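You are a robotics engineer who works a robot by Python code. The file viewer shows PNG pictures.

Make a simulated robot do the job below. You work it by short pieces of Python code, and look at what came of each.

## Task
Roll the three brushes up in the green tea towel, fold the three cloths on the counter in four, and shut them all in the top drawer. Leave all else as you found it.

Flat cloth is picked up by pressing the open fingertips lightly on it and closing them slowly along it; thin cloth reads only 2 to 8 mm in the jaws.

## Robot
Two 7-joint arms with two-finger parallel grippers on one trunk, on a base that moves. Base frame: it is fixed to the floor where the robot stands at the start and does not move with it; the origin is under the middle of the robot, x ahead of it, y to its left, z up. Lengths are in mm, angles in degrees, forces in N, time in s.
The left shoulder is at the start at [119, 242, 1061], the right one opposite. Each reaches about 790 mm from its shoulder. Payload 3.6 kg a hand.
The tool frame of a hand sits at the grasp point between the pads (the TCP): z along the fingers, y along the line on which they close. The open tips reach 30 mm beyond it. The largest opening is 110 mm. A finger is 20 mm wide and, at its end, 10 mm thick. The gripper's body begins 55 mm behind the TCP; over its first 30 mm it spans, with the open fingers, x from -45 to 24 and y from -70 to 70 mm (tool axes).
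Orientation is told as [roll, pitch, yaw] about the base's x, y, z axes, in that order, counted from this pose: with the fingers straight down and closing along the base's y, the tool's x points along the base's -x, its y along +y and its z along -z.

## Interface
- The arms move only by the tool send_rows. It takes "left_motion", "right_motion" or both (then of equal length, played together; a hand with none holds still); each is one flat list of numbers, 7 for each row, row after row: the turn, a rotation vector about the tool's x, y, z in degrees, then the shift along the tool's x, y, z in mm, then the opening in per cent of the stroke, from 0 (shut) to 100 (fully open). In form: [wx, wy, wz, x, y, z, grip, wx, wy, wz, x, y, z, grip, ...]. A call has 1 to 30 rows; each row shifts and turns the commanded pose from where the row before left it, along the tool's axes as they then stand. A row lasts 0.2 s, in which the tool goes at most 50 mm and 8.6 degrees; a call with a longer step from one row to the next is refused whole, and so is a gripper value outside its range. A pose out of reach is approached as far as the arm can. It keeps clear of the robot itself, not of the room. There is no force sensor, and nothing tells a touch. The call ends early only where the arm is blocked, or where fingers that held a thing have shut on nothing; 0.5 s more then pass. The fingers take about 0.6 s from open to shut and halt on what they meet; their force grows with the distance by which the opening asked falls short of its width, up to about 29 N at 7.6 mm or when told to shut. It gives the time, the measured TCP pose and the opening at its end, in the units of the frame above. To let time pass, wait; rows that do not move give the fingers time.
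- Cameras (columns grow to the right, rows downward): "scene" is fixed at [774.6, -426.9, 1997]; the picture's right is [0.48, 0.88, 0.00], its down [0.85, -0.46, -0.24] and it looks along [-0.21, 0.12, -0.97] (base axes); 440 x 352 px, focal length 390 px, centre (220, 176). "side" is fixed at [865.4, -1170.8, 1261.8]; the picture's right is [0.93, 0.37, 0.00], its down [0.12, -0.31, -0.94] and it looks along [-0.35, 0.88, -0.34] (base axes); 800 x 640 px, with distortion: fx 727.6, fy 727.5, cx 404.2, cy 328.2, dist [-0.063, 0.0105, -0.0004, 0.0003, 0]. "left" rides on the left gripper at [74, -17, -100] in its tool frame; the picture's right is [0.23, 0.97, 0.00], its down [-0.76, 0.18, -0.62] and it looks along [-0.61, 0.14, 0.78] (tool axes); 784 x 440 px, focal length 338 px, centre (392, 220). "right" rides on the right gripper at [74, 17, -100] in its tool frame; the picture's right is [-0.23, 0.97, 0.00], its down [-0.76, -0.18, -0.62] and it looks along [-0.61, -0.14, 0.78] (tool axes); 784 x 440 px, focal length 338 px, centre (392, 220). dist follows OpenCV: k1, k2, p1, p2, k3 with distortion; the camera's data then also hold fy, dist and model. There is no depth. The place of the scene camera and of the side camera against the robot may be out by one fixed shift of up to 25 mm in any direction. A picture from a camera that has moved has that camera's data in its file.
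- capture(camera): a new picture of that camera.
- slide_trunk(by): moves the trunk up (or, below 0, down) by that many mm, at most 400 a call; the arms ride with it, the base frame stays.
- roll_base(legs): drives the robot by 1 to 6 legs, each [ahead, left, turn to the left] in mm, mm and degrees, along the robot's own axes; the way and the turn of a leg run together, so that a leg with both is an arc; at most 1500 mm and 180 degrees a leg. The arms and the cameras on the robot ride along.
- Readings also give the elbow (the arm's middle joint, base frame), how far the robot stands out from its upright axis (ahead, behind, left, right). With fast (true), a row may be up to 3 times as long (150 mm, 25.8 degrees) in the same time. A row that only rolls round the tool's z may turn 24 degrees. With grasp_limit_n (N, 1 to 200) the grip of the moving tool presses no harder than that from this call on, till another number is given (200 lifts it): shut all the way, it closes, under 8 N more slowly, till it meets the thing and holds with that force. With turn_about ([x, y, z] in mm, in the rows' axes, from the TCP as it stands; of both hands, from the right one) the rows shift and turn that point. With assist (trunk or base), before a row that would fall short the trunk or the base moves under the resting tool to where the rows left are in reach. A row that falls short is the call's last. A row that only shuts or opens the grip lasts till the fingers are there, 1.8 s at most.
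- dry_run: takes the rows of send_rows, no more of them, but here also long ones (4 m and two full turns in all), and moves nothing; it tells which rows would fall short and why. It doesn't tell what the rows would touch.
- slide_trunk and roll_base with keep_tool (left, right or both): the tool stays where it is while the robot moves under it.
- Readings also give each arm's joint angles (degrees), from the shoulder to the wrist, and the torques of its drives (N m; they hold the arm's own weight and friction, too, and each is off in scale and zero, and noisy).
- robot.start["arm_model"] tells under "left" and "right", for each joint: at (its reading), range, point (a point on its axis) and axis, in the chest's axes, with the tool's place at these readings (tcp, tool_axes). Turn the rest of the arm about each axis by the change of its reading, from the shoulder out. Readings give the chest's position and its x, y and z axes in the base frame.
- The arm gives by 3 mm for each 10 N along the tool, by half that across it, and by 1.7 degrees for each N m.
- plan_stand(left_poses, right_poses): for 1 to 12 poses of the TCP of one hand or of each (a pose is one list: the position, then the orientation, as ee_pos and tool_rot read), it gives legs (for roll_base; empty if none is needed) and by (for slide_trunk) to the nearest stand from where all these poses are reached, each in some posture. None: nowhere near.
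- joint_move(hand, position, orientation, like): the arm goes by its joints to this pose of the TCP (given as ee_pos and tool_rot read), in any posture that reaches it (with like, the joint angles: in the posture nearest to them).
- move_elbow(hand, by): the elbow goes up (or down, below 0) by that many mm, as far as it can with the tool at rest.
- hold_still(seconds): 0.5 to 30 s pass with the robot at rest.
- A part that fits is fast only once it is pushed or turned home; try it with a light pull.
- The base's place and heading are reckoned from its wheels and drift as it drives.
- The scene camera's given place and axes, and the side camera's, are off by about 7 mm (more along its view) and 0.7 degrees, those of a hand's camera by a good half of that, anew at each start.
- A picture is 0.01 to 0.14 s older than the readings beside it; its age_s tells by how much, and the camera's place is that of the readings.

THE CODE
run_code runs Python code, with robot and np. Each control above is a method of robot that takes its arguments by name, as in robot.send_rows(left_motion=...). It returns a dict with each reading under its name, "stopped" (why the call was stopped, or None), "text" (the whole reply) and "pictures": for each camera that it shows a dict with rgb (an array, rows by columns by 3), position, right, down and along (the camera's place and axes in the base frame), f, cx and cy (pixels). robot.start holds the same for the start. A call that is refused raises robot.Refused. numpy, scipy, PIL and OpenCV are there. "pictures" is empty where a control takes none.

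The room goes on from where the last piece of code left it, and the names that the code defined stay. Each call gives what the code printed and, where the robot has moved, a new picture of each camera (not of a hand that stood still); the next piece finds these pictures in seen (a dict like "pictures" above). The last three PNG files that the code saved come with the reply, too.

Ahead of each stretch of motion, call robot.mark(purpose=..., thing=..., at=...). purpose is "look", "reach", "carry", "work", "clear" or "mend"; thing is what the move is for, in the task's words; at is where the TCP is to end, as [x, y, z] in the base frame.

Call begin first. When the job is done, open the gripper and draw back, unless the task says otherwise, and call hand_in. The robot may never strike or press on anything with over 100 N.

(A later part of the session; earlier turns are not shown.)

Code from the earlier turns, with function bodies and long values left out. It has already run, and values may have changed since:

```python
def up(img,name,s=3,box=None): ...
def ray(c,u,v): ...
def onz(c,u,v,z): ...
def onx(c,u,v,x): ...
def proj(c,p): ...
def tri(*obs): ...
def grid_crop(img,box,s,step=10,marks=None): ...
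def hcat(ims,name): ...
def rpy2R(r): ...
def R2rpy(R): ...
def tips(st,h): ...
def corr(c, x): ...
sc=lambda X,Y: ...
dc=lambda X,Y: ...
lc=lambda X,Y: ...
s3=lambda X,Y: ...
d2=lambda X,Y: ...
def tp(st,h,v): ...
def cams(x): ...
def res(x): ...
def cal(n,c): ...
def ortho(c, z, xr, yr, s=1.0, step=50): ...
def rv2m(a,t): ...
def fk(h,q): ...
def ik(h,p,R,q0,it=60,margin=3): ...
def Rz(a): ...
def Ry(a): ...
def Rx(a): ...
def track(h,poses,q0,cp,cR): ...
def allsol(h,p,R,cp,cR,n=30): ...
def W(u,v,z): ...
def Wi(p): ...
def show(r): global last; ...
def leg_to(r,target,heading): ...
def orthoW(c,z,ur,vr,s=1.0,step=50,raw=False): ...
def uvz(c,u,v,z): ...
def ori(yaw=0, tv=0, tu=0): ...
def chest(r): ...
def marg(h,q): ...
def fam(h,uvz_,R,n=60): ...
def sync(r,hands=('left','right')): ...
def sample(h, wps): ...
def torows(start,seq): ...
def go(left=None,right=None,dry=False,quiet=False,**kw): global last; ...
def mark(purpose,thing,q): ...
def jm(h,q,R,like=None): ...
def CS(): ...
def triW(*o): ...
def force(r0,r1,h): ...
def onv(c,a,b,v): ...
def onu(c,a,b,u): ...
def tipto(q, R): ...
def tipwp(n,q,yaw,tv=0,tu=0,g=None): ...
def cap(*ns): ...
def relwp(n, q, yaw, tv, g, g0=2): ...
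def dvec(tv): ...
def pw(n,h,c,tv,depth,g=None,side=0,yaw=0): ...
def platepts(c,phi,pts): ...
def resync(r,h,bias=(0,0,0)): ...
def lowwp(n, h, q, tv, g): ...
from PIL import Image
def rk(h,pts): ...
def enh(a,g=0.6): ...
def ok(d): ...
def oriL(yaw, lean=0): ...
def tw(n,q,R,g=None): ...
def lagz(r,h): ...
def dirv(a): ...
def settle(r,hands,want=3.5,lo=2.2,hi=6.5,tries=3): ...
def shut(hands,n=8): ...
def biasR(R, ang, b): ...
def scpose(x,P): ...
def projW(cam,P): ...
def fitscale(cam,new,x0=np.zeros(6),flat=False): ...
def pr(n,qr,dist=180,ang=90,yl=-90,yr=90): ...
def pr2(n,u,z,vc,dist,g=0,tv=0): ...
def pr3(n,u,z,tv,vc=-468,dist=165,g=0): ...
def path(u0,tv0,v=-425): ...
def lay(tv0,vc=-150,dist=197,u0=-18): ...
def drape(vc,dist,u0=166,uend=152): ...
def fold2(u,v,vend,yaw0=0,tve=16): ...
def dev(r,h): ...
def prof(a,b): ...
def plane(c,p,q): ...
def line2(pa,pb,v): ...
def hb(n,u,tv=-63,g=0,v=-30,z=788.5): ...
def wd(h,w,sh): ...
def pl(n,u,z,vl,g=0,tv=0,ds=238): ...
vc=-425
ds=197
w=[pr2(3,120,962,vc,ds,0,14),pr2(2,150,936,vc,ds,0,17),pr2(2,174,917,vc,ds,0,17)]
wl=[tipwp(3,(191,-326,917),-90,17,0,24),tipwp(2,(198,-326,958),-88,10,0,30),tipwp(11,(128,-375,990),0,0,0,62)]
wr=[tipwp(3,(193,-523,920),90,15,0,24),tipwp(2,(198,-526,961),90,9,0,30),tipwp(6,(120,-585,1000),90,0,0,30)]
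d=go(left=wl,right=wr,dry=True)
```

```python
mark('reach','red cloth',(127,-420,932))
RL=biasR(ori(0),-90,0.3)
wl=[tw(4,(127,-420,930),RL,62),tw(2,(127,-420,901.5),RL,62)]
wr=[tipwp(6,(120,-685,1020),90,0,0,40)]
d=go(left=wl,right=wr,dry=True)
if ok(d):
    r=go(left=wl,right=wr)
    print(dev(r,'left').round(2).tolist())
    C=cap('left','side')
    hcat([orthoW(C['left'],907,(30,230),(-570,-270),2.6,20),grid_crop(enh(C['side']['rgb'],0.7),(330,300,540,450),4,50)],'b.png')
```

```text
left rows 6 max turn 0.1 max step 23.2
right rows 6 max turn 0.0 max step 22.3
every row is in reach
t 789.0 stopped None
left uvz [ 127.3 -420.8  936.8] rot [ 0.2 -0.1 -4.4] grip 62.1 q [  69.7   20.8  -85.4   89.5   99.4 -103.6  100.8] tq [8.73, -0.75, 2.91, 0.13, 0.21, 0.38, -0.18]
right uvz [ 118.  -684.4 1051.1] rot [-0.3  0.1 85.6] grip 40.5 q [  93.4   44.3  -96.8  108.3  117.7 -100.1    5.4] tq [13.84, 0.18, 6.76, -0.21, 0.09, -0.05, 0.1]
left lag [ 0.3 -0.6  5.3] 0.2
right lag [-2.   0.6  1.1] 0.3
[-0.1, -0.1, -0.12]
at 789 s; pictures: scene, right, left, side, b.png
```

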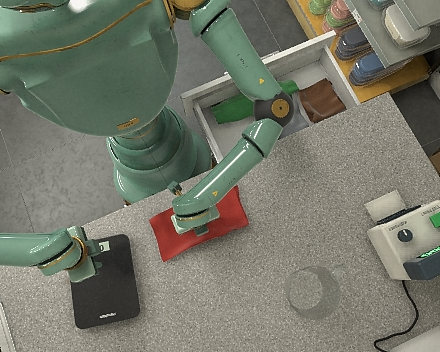

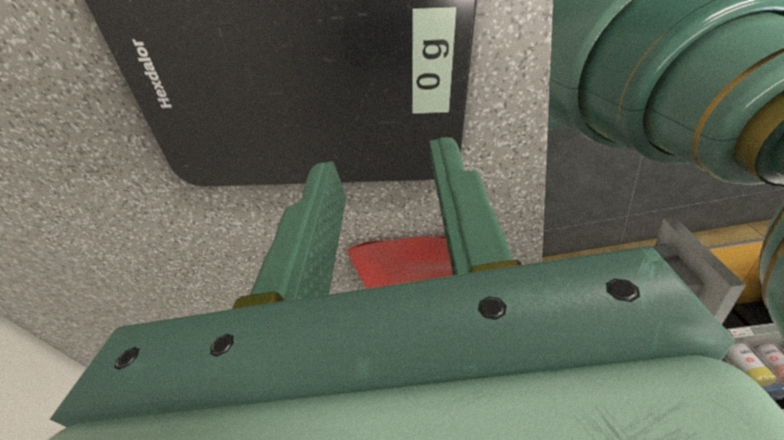

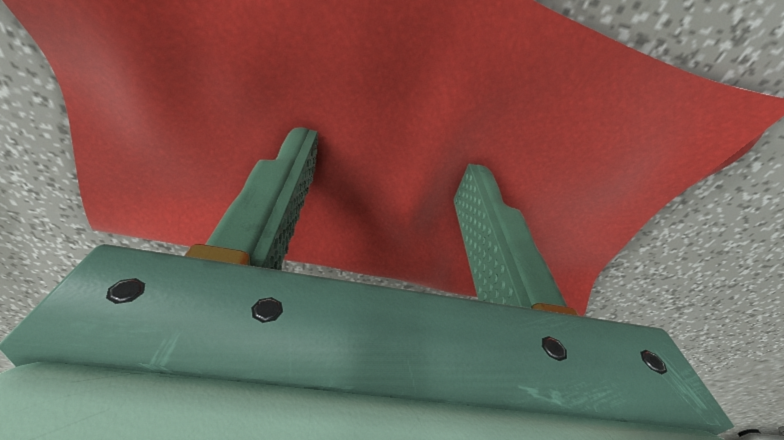

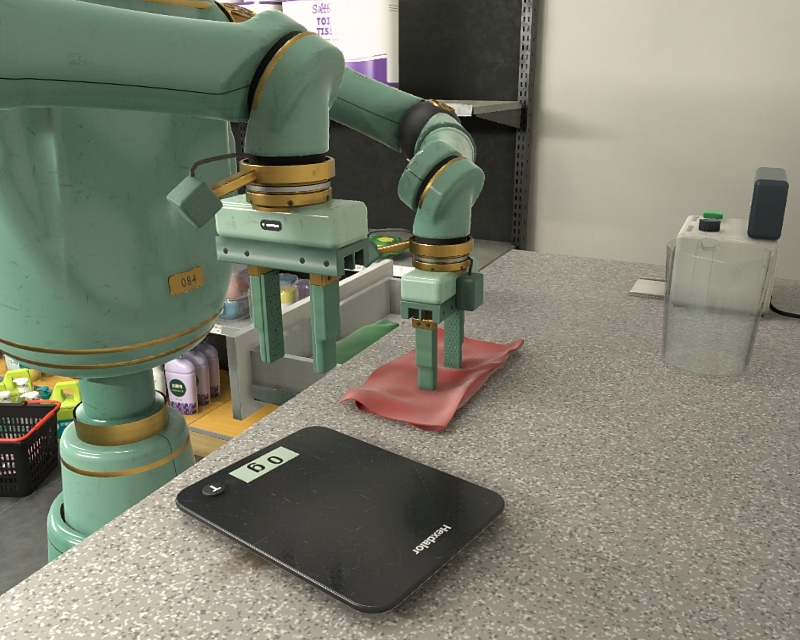

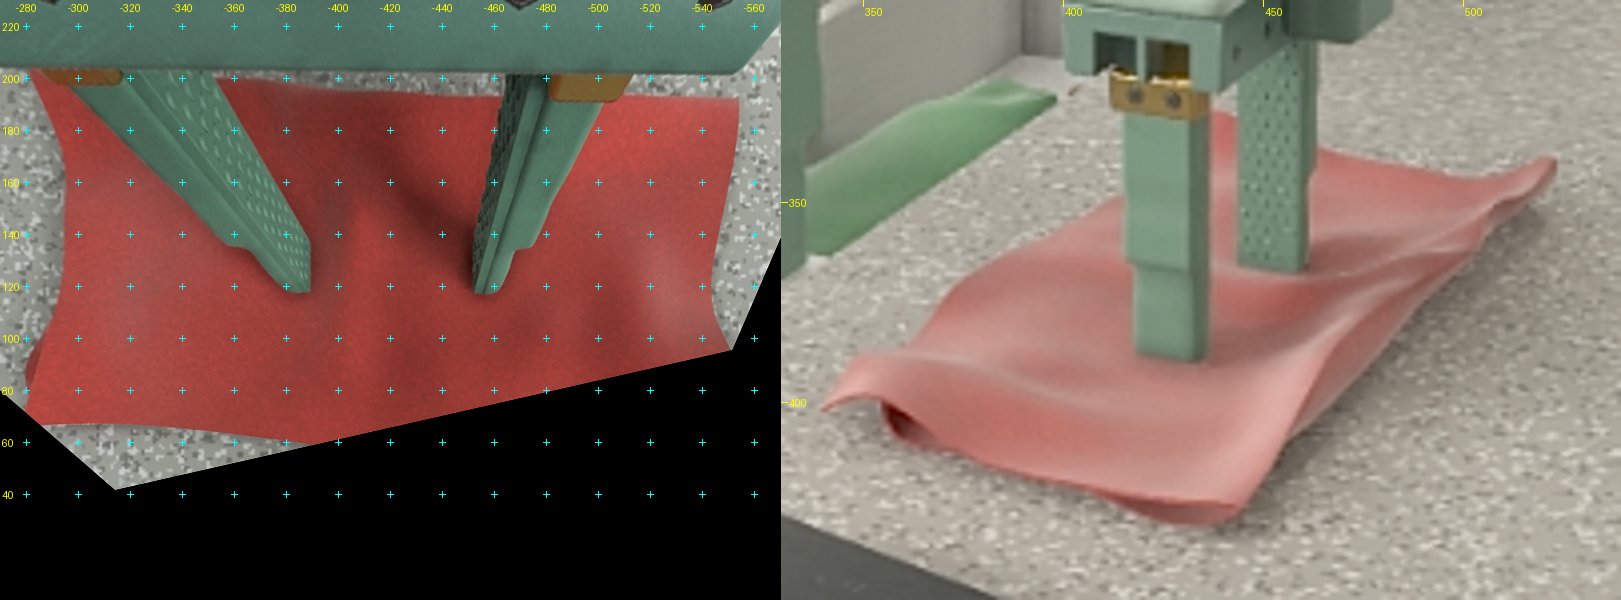

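```python
r=go(left=[(10,None,None,0),(2,None,None,0)])
Ca=cap('left','side')
hcat([orthoW(Ca['left'],907,(30,230),(-570,-270),2.6,20),grid_crop(enh(Ca['side']['rgb'],0.7),(330,300,540,450),4,50)],'a.png')
if r['left_grip_width']>6:
    mark('work','red cloth',(120,-420,1080))
    r=go(left=[tipwp(2,(127,-420,912),0,0,0,0),tipwp(2,(126,-420,950),0,0,0,0)])
    C=cap('left','side')
    hcat([Image.fromarray(enh(C['left']['rgb'],0.7)),grid_crop(enh(C['side']['rgb'],0.7),(330,290,540,440),4,50)],'b.png')
```

```text
t 793.2 stopped None
left uvz [ 127.1 -422.2  936.6] rot [ 0.1 -0.2 -4.4] grip 10.8 q [  69.7   20.7  -85.4   89.6   99.2 -103.4  100.9] tq [8.74, 0.84, 2.82, -0.08, -0.14, -0.08, -0.14]
right uvz [ 118.4 -685.  1050.9] rot [-0.3  0.1 85.6] grip 40.5 q [  93.4   44.3  -96.8  108.2  117.7 -100.1    5.3] tq [13.25, 0.55, 6.85, 0.2, 0.02, 0.03, 0.01]
left lag [ 0.1 -2.   5.1] 0.3
t 794.6 stopped None
left uvz [ 125.7 -420.8  980.1] rot [ 0.3 -0.2 -4.4] grip 9.7 q [  75.1   22.1  -85.4   94.   106.2 -107.6  105.5] tq [13.52, -0.56, 7.0, 0.94, 0.01, 0.04, -0.17]
right uvz [ 119.5 -684.9 1050.5] rot [-0.2  0.1 85.6] grip 40.5 q [  93.4   44.3  -96.8  108.2  117.7 -100.1    5.3] tq [13.44, 0.33, 6.89, 0.13, 0.02, -0.01, 0.04]
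left lag [-0.3 -0.8  0.1] 0.4
at 795 s; pictures: scene, left, side, a.png, b.png
```

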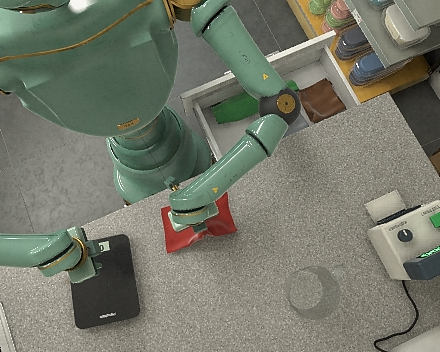

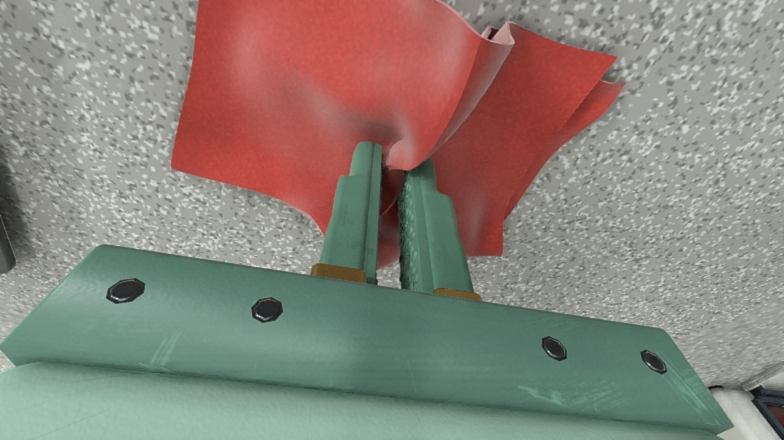

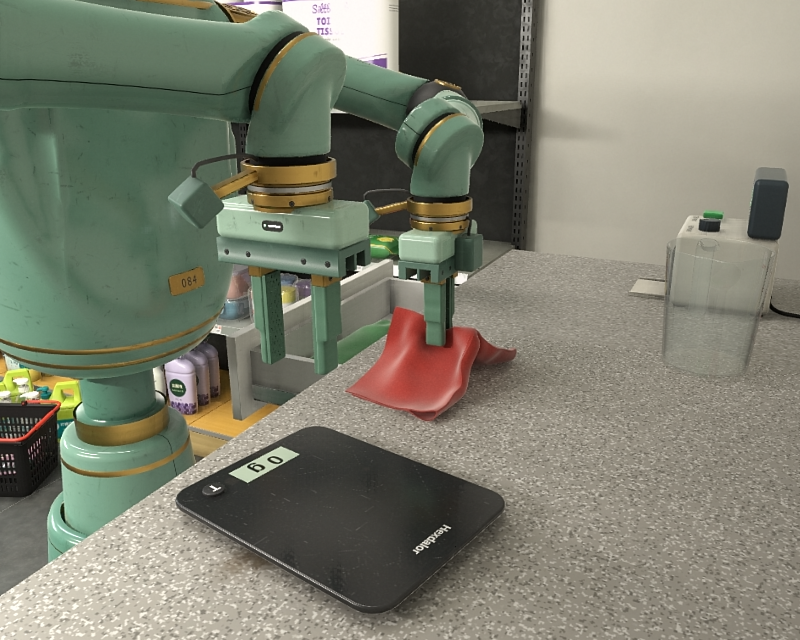

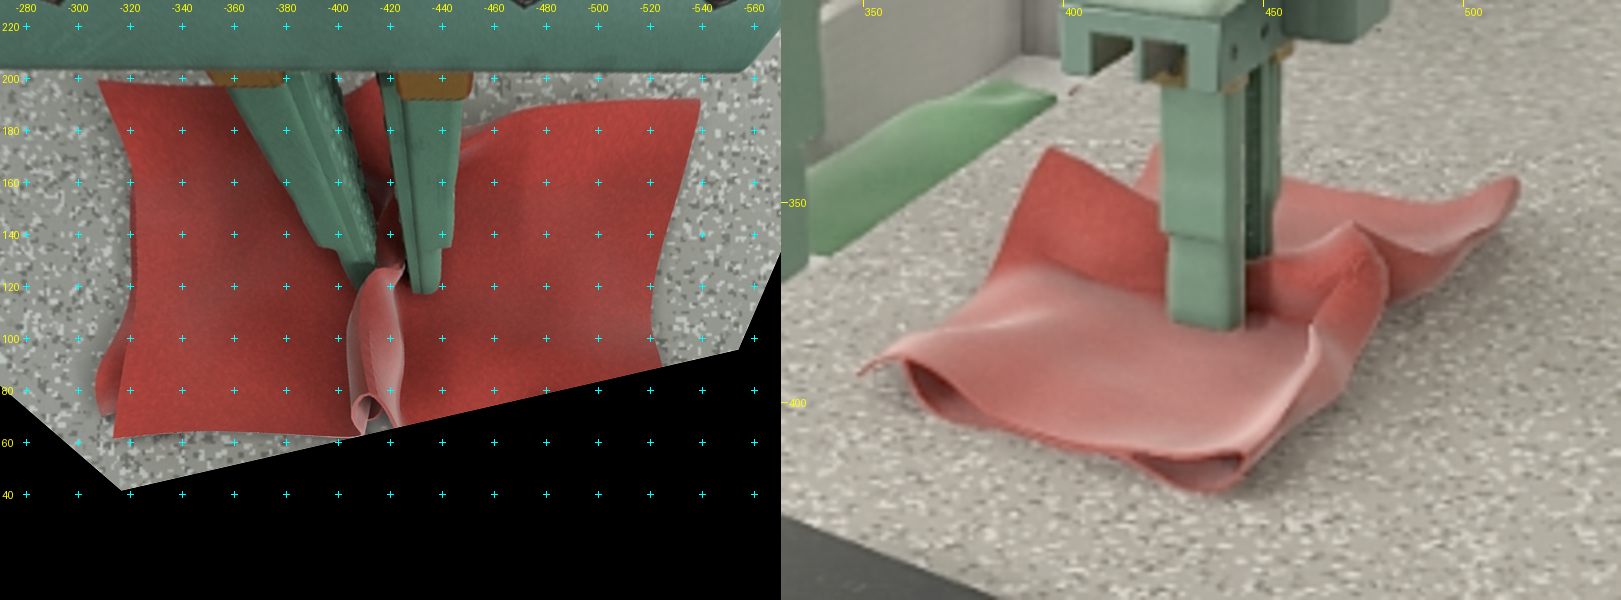

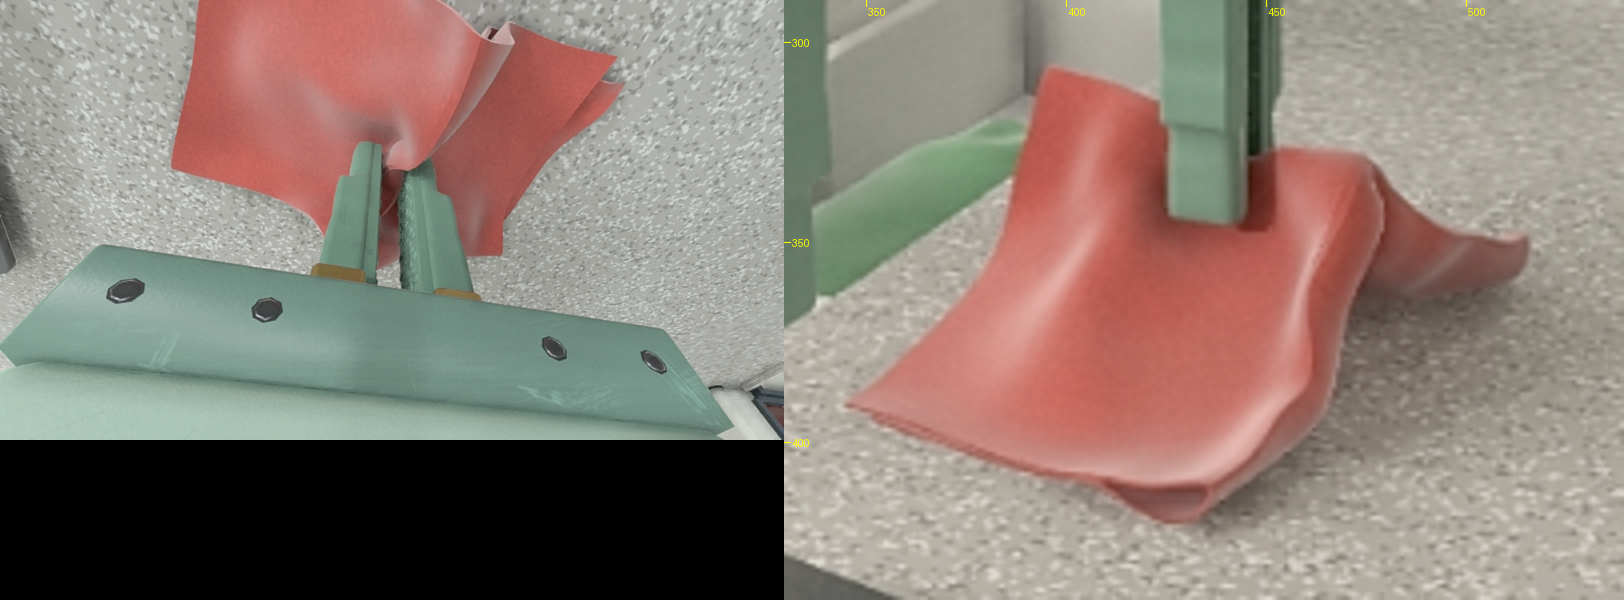

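```python
r=go(left=[tipwp(5,(120,-420,1048),0,0,0,0)])
C=cap('left','side')
hcat([Image.fromarray(enh(C['left']['rgb'],0.7)),grid_crop(enh(C['side']['rgb'],0.7),(340,220,520,400),4,50)],'b.png')
```

```text
t 796.0 stopped None
left uvz [ 119.8 -420.1 1078.2] rot [-0.1  0.  -4.3] grip 9.7 q [  87.6   23.8  -84.2   99.6  122.8 -115.2  113.3] tq [13.87, 0.01, 7.3, -0.31, 0.08, 0.03, -0.19]
right uvz [ 119.6 -685.  1050.4] rot [-0.2  0.1 85.6] grip 40.5 q [  93.6   44.3  -96.7  108.2  117.8 -100.2    5.3] tq [13.03, 0.74, 6.87, 0.21, 0.04, 0.01, 0.04]
left lag [-0.2 -0.1  0.2] 0.1
at 797 s; pictures: scene, left, side, b.png
```

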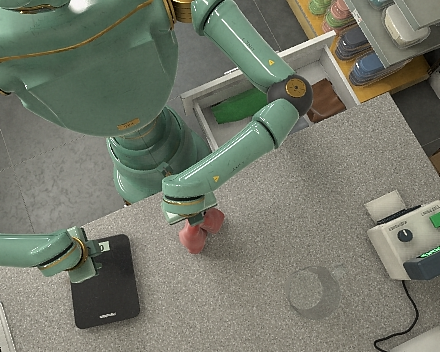

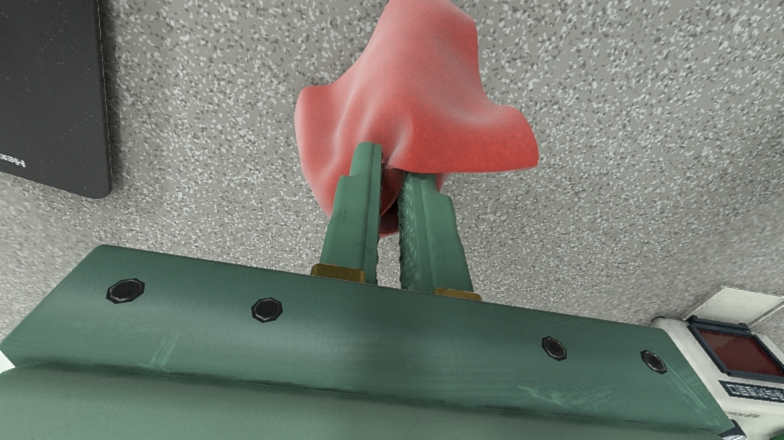

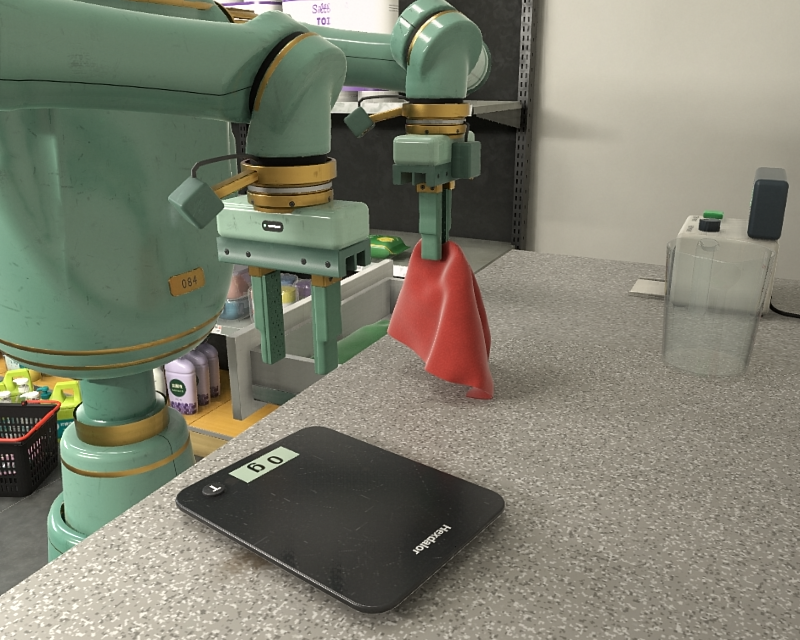

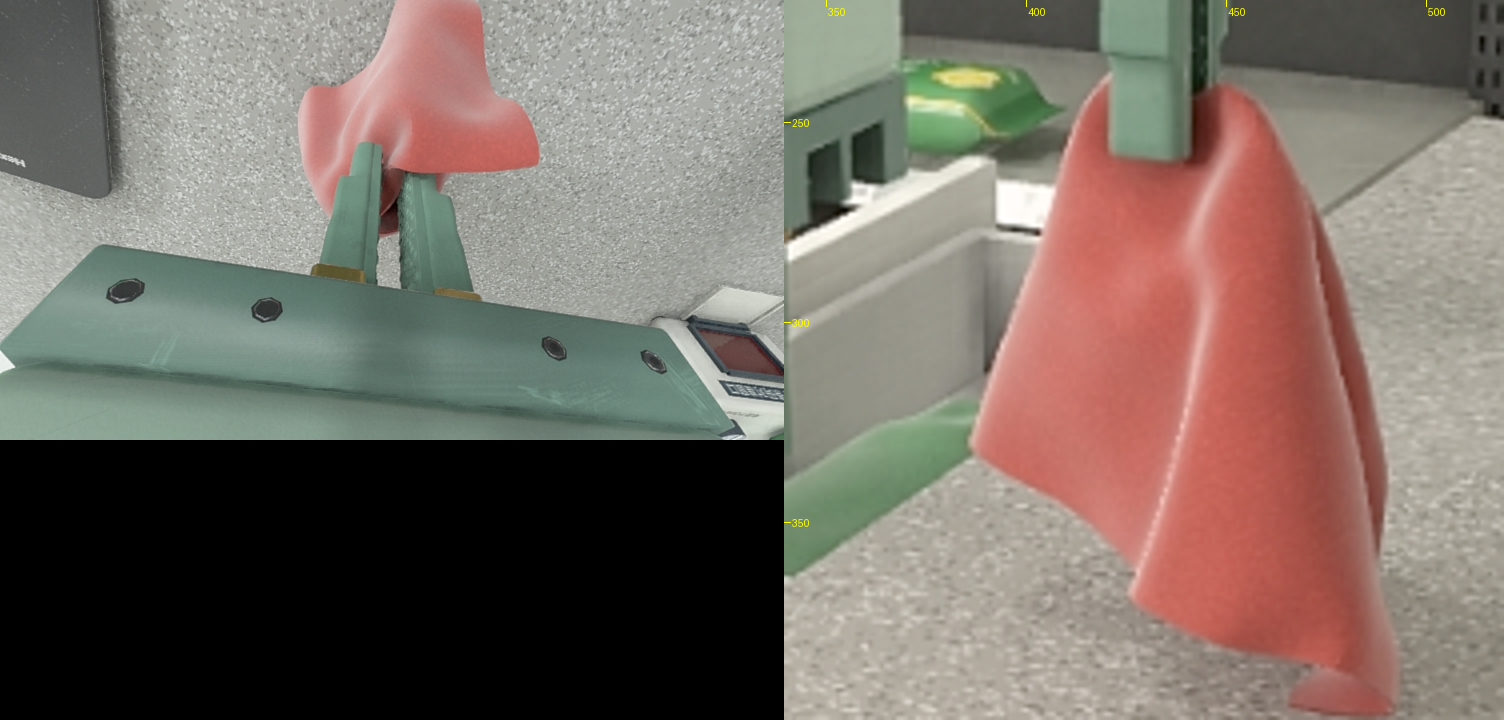

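```python
C=cap('left','right','side','scene')
hcat([grid_crop(enh(C['scene']['rgb'],0.7),(160,190,240,270),10,10),grid_crop(enh(C['left']['rgb'],0.8),(270,0,570,260),3,20)],'a.png')
hcat([Image.fromarray(enh(C['right']['rgb'],0.7)),grid_crop(enh(C['side']['rgb'],0.8),(370,225,510,410),4.5,10)],'b.png')
for p in [(493,397),(466,396),(480,386)]: print(p,uvz(C['side'],*p,906))
```

```text
(493, 397) [ 198.9 -448.3  906. ]
(466, 396) [ 171.2 -458.2  906. ]
(480, 386) [ 175.8 -426.4  906. ]
at 797 s; pictures: a.png, b.png
```

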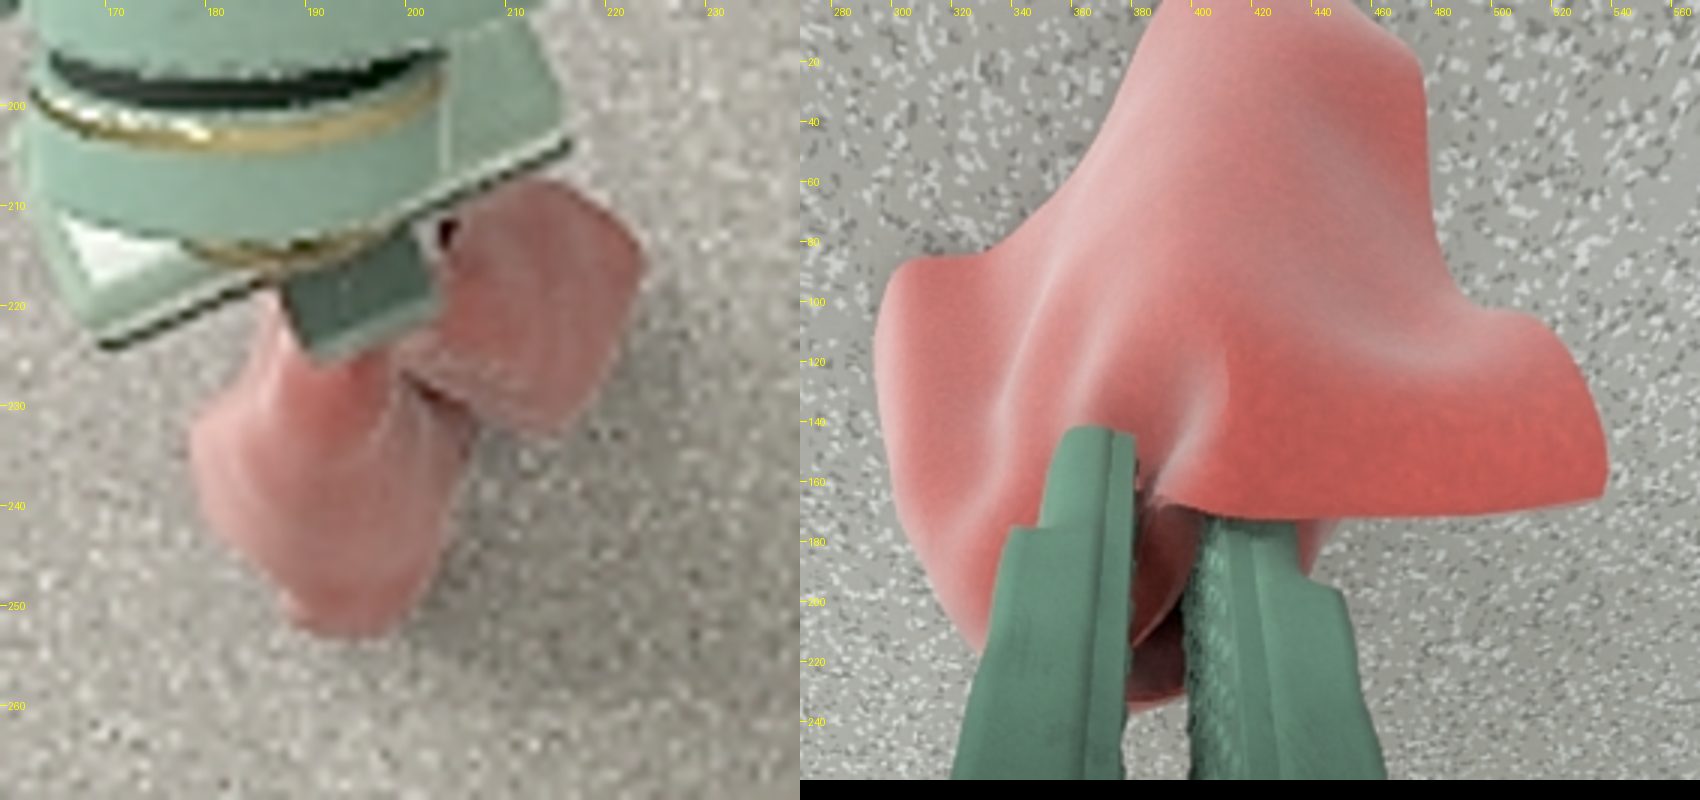

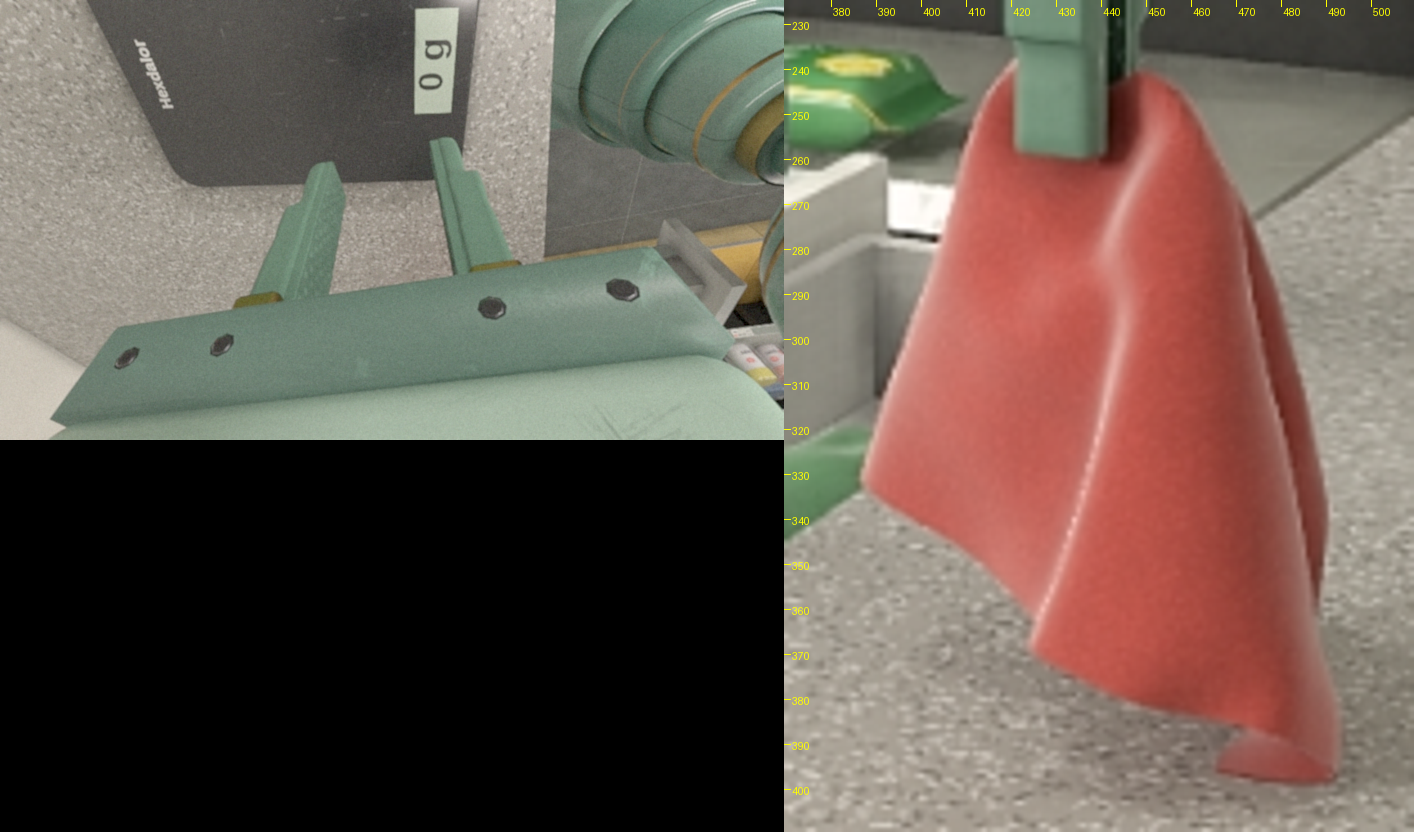

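```python
print(projW(C['side'],[[120,-425,1048],[120,-425,905]]))
print(projW(C['scene'],[[120,-425,1048],[198,-448,906],[171,-458,906]]))
for a,b in [((493,397),(194,253)),((426,368),(179,234))]:
    print(triW((C['side'],*a),(C['scene'],*b)))
print(triW((C['side'],426,368),(C['left'],303,88)))
for v in (-480,-450,-420,-390): print(v,onv(C['side'],386,332,v),projW(C['left'],onv(C['side'],386,332,v)))
for z in (905,930,960,990,1020,1040): print(z,uvz(C['scene'],224,215,z),uvz(C['scene'],215,234,z),uvz(C['scene'],214,207,z),projW(C['left'],uvz(C['scene'],224,215,z)),projW(C['left'],uvz(C['scene'],215,234,z)),projW(C['side'],uvz(C['scene'],215,234,z)))
```

```text
[[435.9 258. ]
 [435.  378.2]]
[[193.  212.9]
 [201.4 250.2]
 [194.1 242.6]]
(array([ 201.1, -467.5,  915.1]), [4.0, 4.0])
(array([ 136.4, -484.1,  942.5]), [1.4, 1.4])
(array([ 133.2, -478.3,  940.3]), [0.9, 0.9])
-480 [  85.5 -480.   974.6] [[290.8  13.3]]
-450 [  69.9 -450.   962.6] [[356.4  -9.1]]
-420 [  54.4 -420.   950.6] [[419.  -30.6]]
-390 [  38.8 -390.   938.5] [[478.9 -51.1]]
905 [ 135.8 -352.7  905. ] [ 173.2 -396.6  905. ] [ 104.  -368.8  905. ] [[468.3 111.6]] [[404.3 141.9]] [[486.7 377. ]]
930 [ 139.2 -353.9  930. ] [ 175.7 -396.7  930. ] [ 108.1 -369.6  930. ] [[470.9 128. ]] [[404.2 158.6]] [[489.4 357.4]]
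960 [ 143.3 -355.2  960. ] [ 178.8 -396.9  960. ] [ 113.1 -370.5  960. ] [[474.7 151. ]] [[404.1 181.7]] [[492.7 333.2]]
990 [ 147.3 -356.6  990. ] [ 181.8 -397.   990. ] [ 118.  -371.5  990. ] [[479.1 178.4]] [[403.9 209.2]] [[496.2 308.4]]
1020 [ 151.4 -358.  1020. ] [ 184.8 -397.2 1020. ] [ 123.  -372.4 1020. ] [[484.6 211.8]] [[403.7 242.4]] [[499.7 282.9]]
1040 [ 154.1 -358.9 1040. ] [ 186.9 -397.3 1040. ] [ 126.3 -373.  1040. ] [[488.9 238.5]] [[403.5 268.6]] [[502.  265.6]]
at 797 s; pictures: none, as the robot has not moved
```

```python
mark('mend','red cloth',(245,-420,955))
wl=[tipwp(3,(150,-420,1015),0,0,0,0),tipwp(3,(195,-420,972),0,0,0,0),tipwp(3,(245,-420,930),0,0,0,0)]
d=go(left=wl,dry=True)
if ok(d):
    r=go(left=wl)
    C=cap('left','right','side','scene')
    hcat([orthoW(C['left'],912,(60,300),(-560,-290),3,20),grid_crop(enh(C['side']['rgb'],0.7),(400,310,620,450),4,50)],'a.png')
```

```text
left rows 9 max turn 0.0 max step 25.2
every row is in reach
t 799.7 stopped None
left uvz [ 244.6 -419.8  959.6] rot [-0.2  0.  -4.4] grip 9.7 q [  75.2    6.8  -78.9   52.   101.8 -102.4   75.9] tq [16.51, -1.18, 5.15, 1.29, -0.03, 0.08, -0.16]
right uvz [ 119.5 -684.8 1050.5] rot [-0.3  0.1 85.6] grip 40.5 q [  93.6   44.3  -96.7  108.3  117.8 -100.2    5.3] tq [12.88, 0.88, 6.85, -0.11, 0.06, 0.07, -0.04]
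left lag [-0.4  0.2 -0.4] 0.2
at 800 s; pictures: scene, left, side, a.png
```

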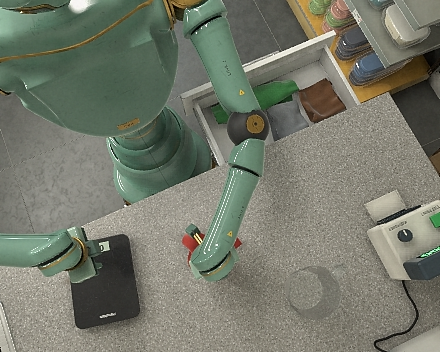

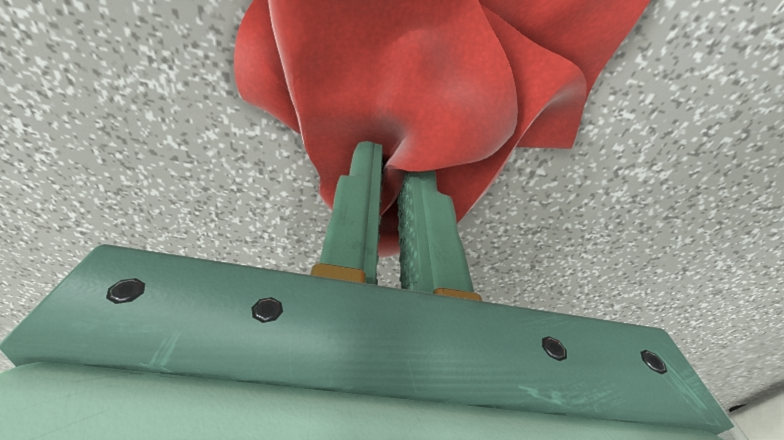

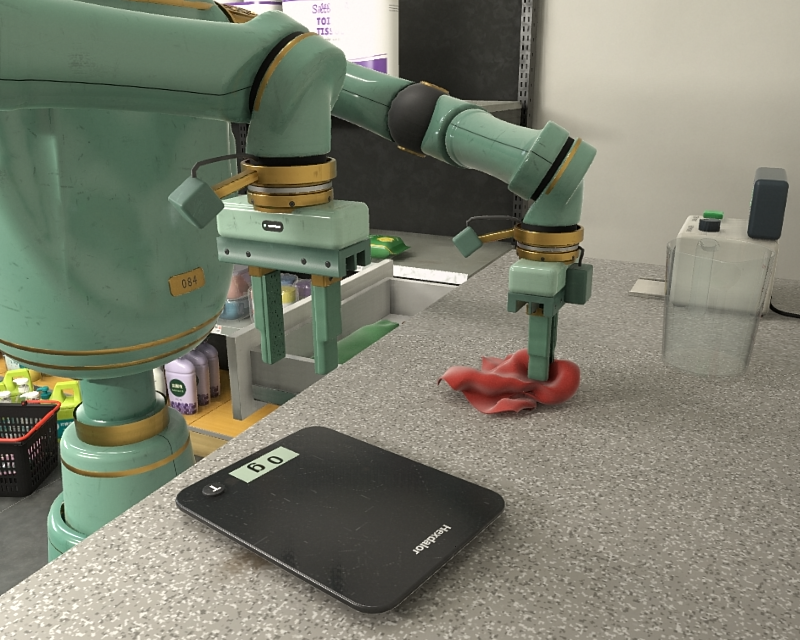

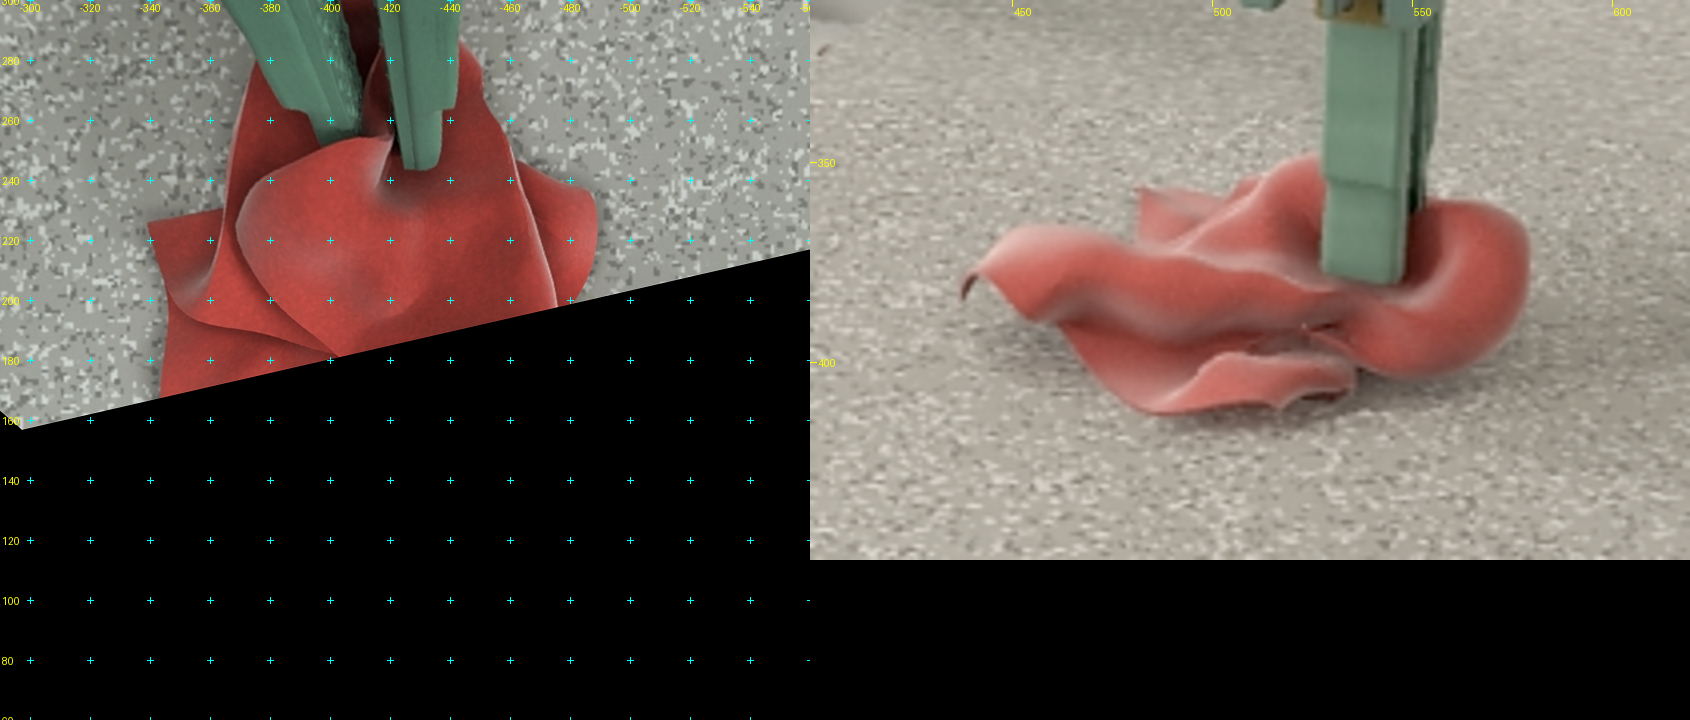

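```python
mark('mend','red cloth',(190,-370,1030))
wl=[tipwp(3,(250,-420,924),0,0,0,50),tipwp(2,(245,-418,965),-8,0,0,54),tipwp(11,(190,-385,1005),-90,0,0,60)]
d=go(left=wl,dry=True)
if ok(d):
    r=go(left=wl[:2],quiet=True)
    Ca=cap('left')
    r=go(left=wl[2:])
    C=cap('left','right','side','scene')
    hcat([orthoW(C['left'],912,(80,320),(-540,-290),3.2,20),grid_crop(enh(C['side']['rgb'],0.7),(410,320,610,440),4.5,50)],'a.png')
    hcat([orthoW(Ca['left'],912,(80,320),(-540,-290),3.2,20),orthoW(C['scene'],912,(80,320),(-540,-290),3.2,20)],'b.png')
```

```text
left rows 16 max turn 7.5 max step 22.0
every row is in reach
left lag [ 0.2 -0.7  0.2] 0.1
t 803.8 stopped None
left uvz [ 189.5 -385.7 1034.8] rot [  0.1   0.  -94.3] grip 59.7 q [  75.2   21.3  -71.6   82.7  112.5 -121.7    8.7] tq [15.61, -0.55, 6.34, 1.78, 0.06, -0.1, -0.14]
right uvz [ 119.7 -685.  1050.3] rot [-0.2  0.1 85.6] grip 40.5 q [  93.6   44.3  -96.7  108.2  117.8 -100.2    5.3] tq [13.49, 0.29, 6.87, -0.21, 0.04, 0.03, -0.03]
left lag [-0.5 -0.7 -0.2] 0.1
at 804 s; pictures: scene, left, side, a.png, b.png
```

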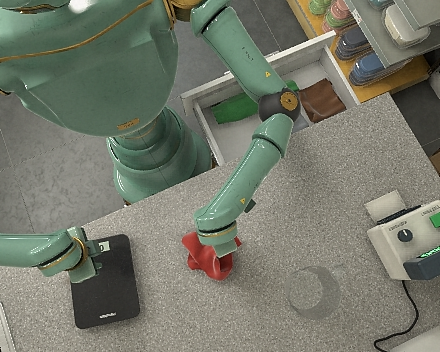

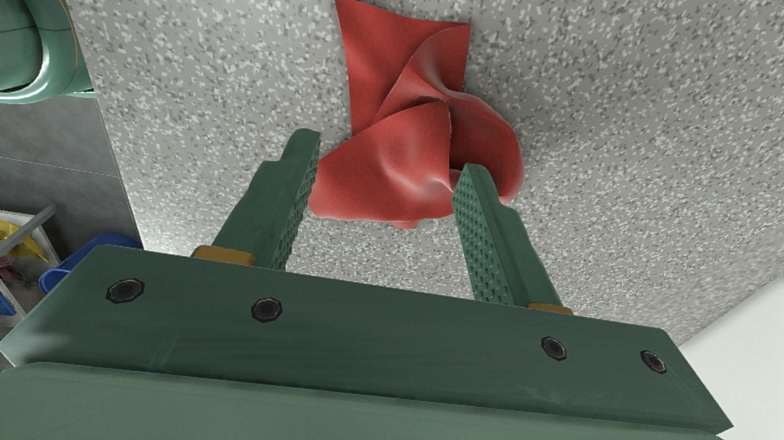

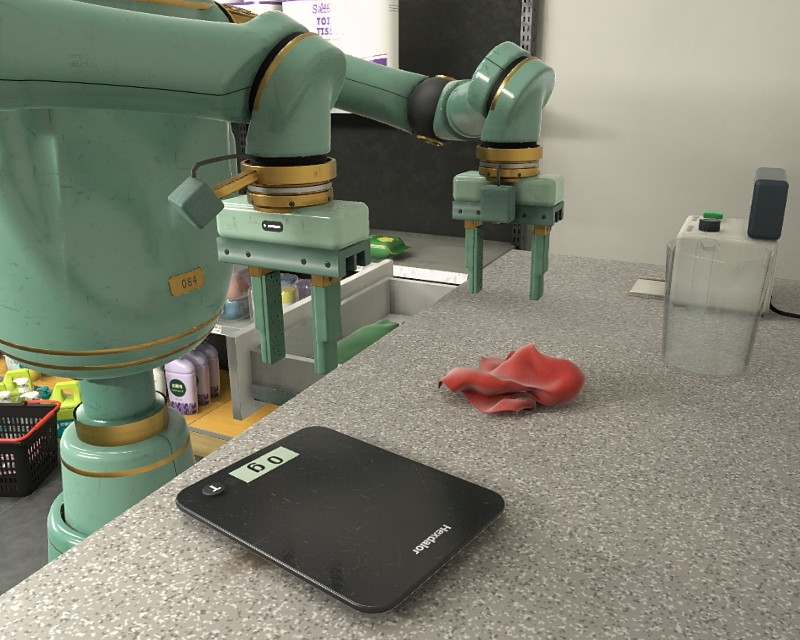

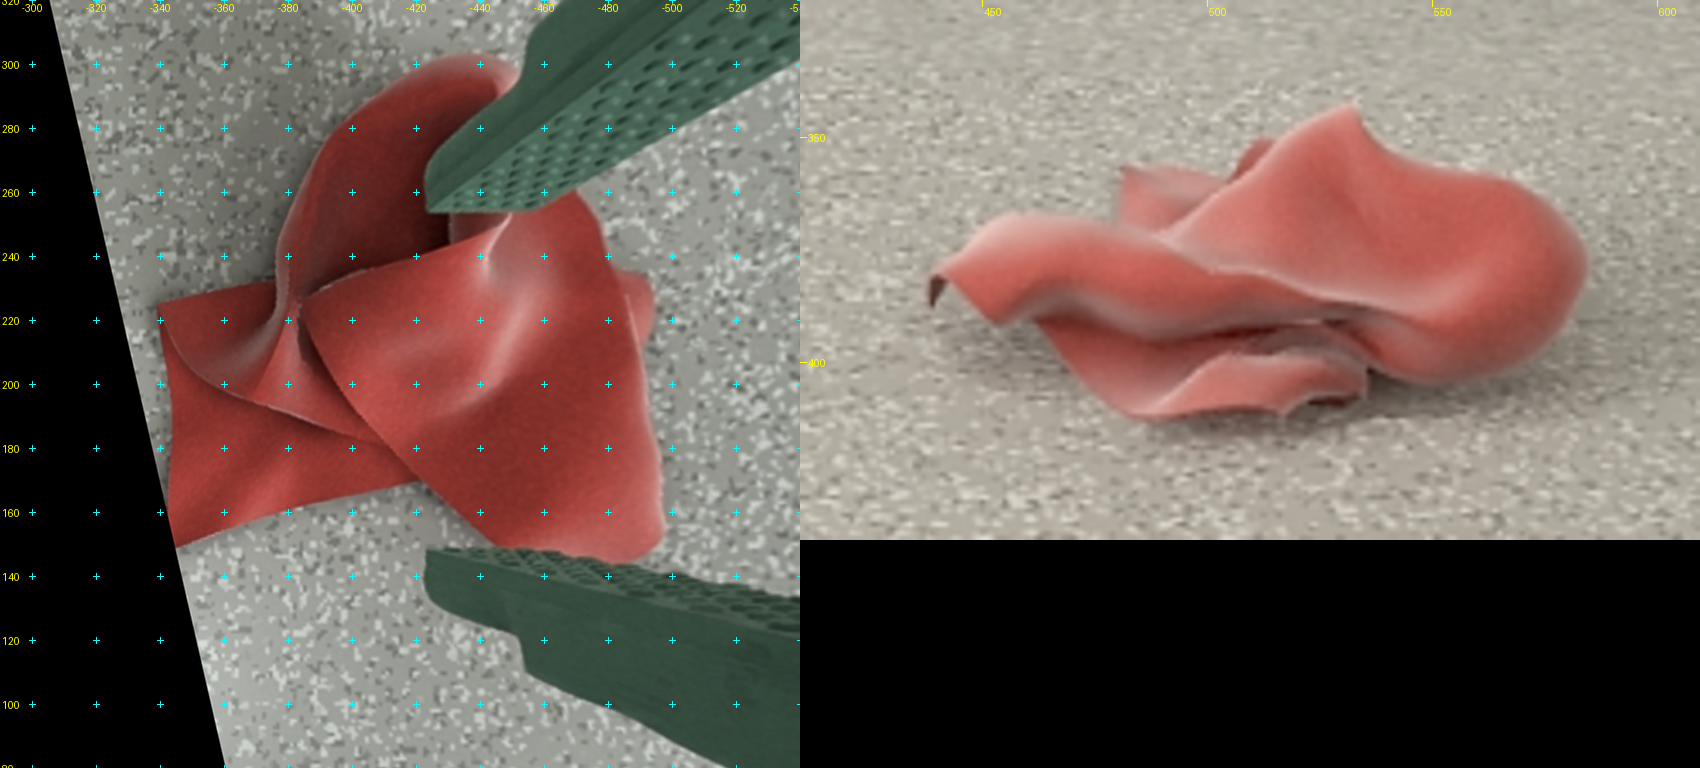

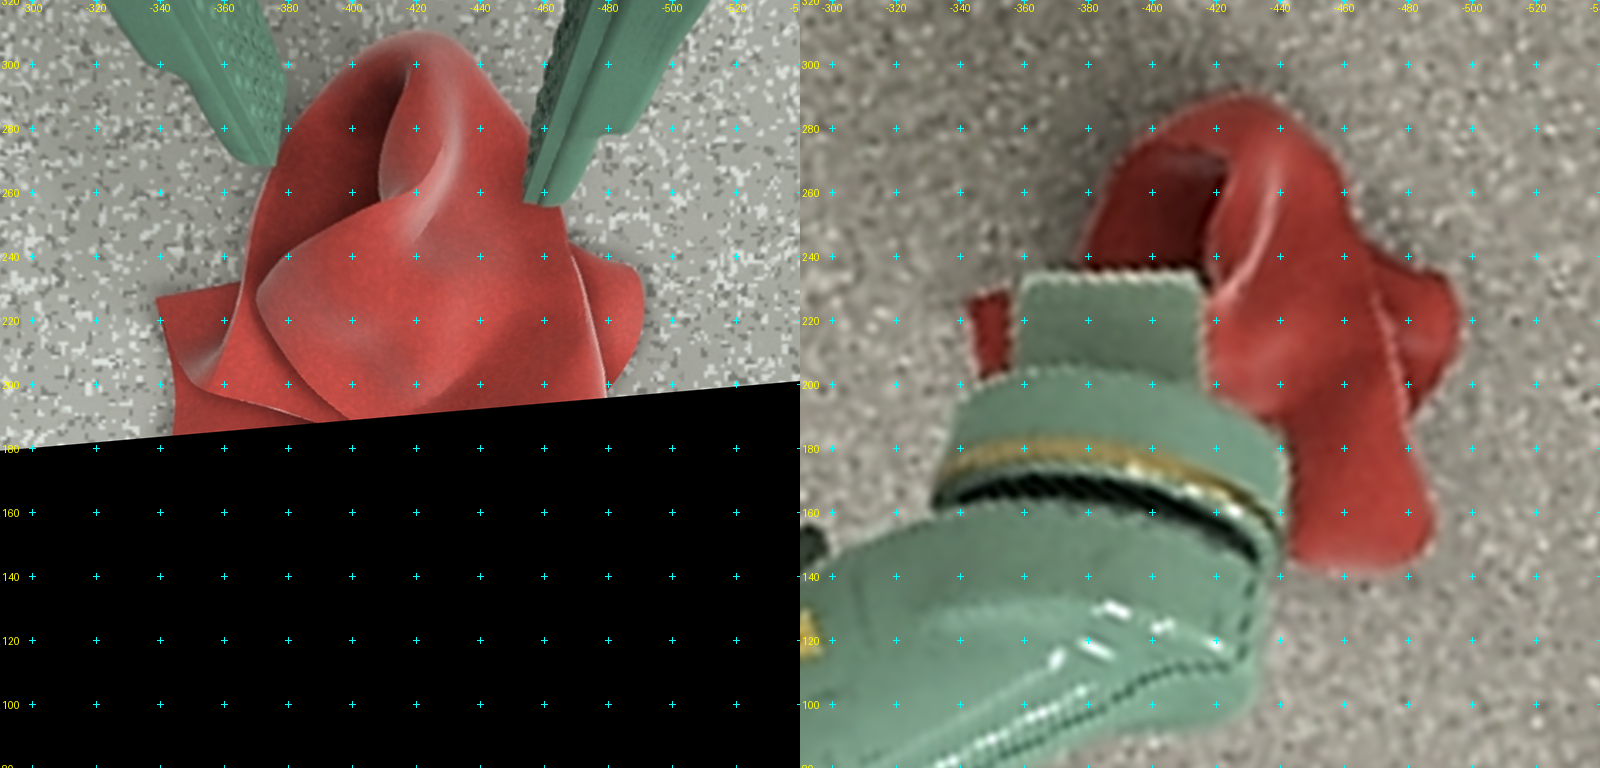

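```python
mark('reach','red cloth',(172,-362,1010))
wl=[tipwp(6,(165,-335,985),-85,0,0,38)]
wr=[tipwp(7,(200,-505,990),90,0,0,50)]
d=go(left=wl,right=wr,dry=True)
if ok(d):
    r=go(left=wl,right=wr)
    C=cap('left','right','side','scene')
    hcat([orthoW(C['left'],908,(80,320),(-500,-290),3.2,20),orthoW(C['right'],914,(80,320),(-560,-350),3.2,20)],'a.png')
    grid_crop(enh(C['right']['rgb'],0.6),(230,60,560,300),4,20).save('b.png')
```

```text
left rows 7 max turn 0.8 max step 13.0
right rows 7 max turn 0.0 max step 38.2
every row is in reach
t 805.8 stopped None
left uvz [ 164.9 -335.6 1014.7] rot [ -0.1   0.3 -89.1] grip 37.8 q [  70.5   30.8  -70.4   92.3  111.  -120.6   12.9] tq [14.3, 0.38, 6.67, 1.31, 0.02, -0.04, -0.16]
right uvz [ 199.7 -505.4 1020.1] rot [-0.2  0.3 85.7] grip 50.5 q [ 88.6   6.9 -95.1  67.4 117.1 -99.3   1.7] tq [16.13, 0.38, 6.23, 0.58, -0.02, 0.11, 0.05]
left lag [-0.1 -0.6 -0.3] 0.4
right lag [-0.3 -0.4  0.1] 0.4
at 806 s; pictures: scene, right, left, side, a.png, b.png
```

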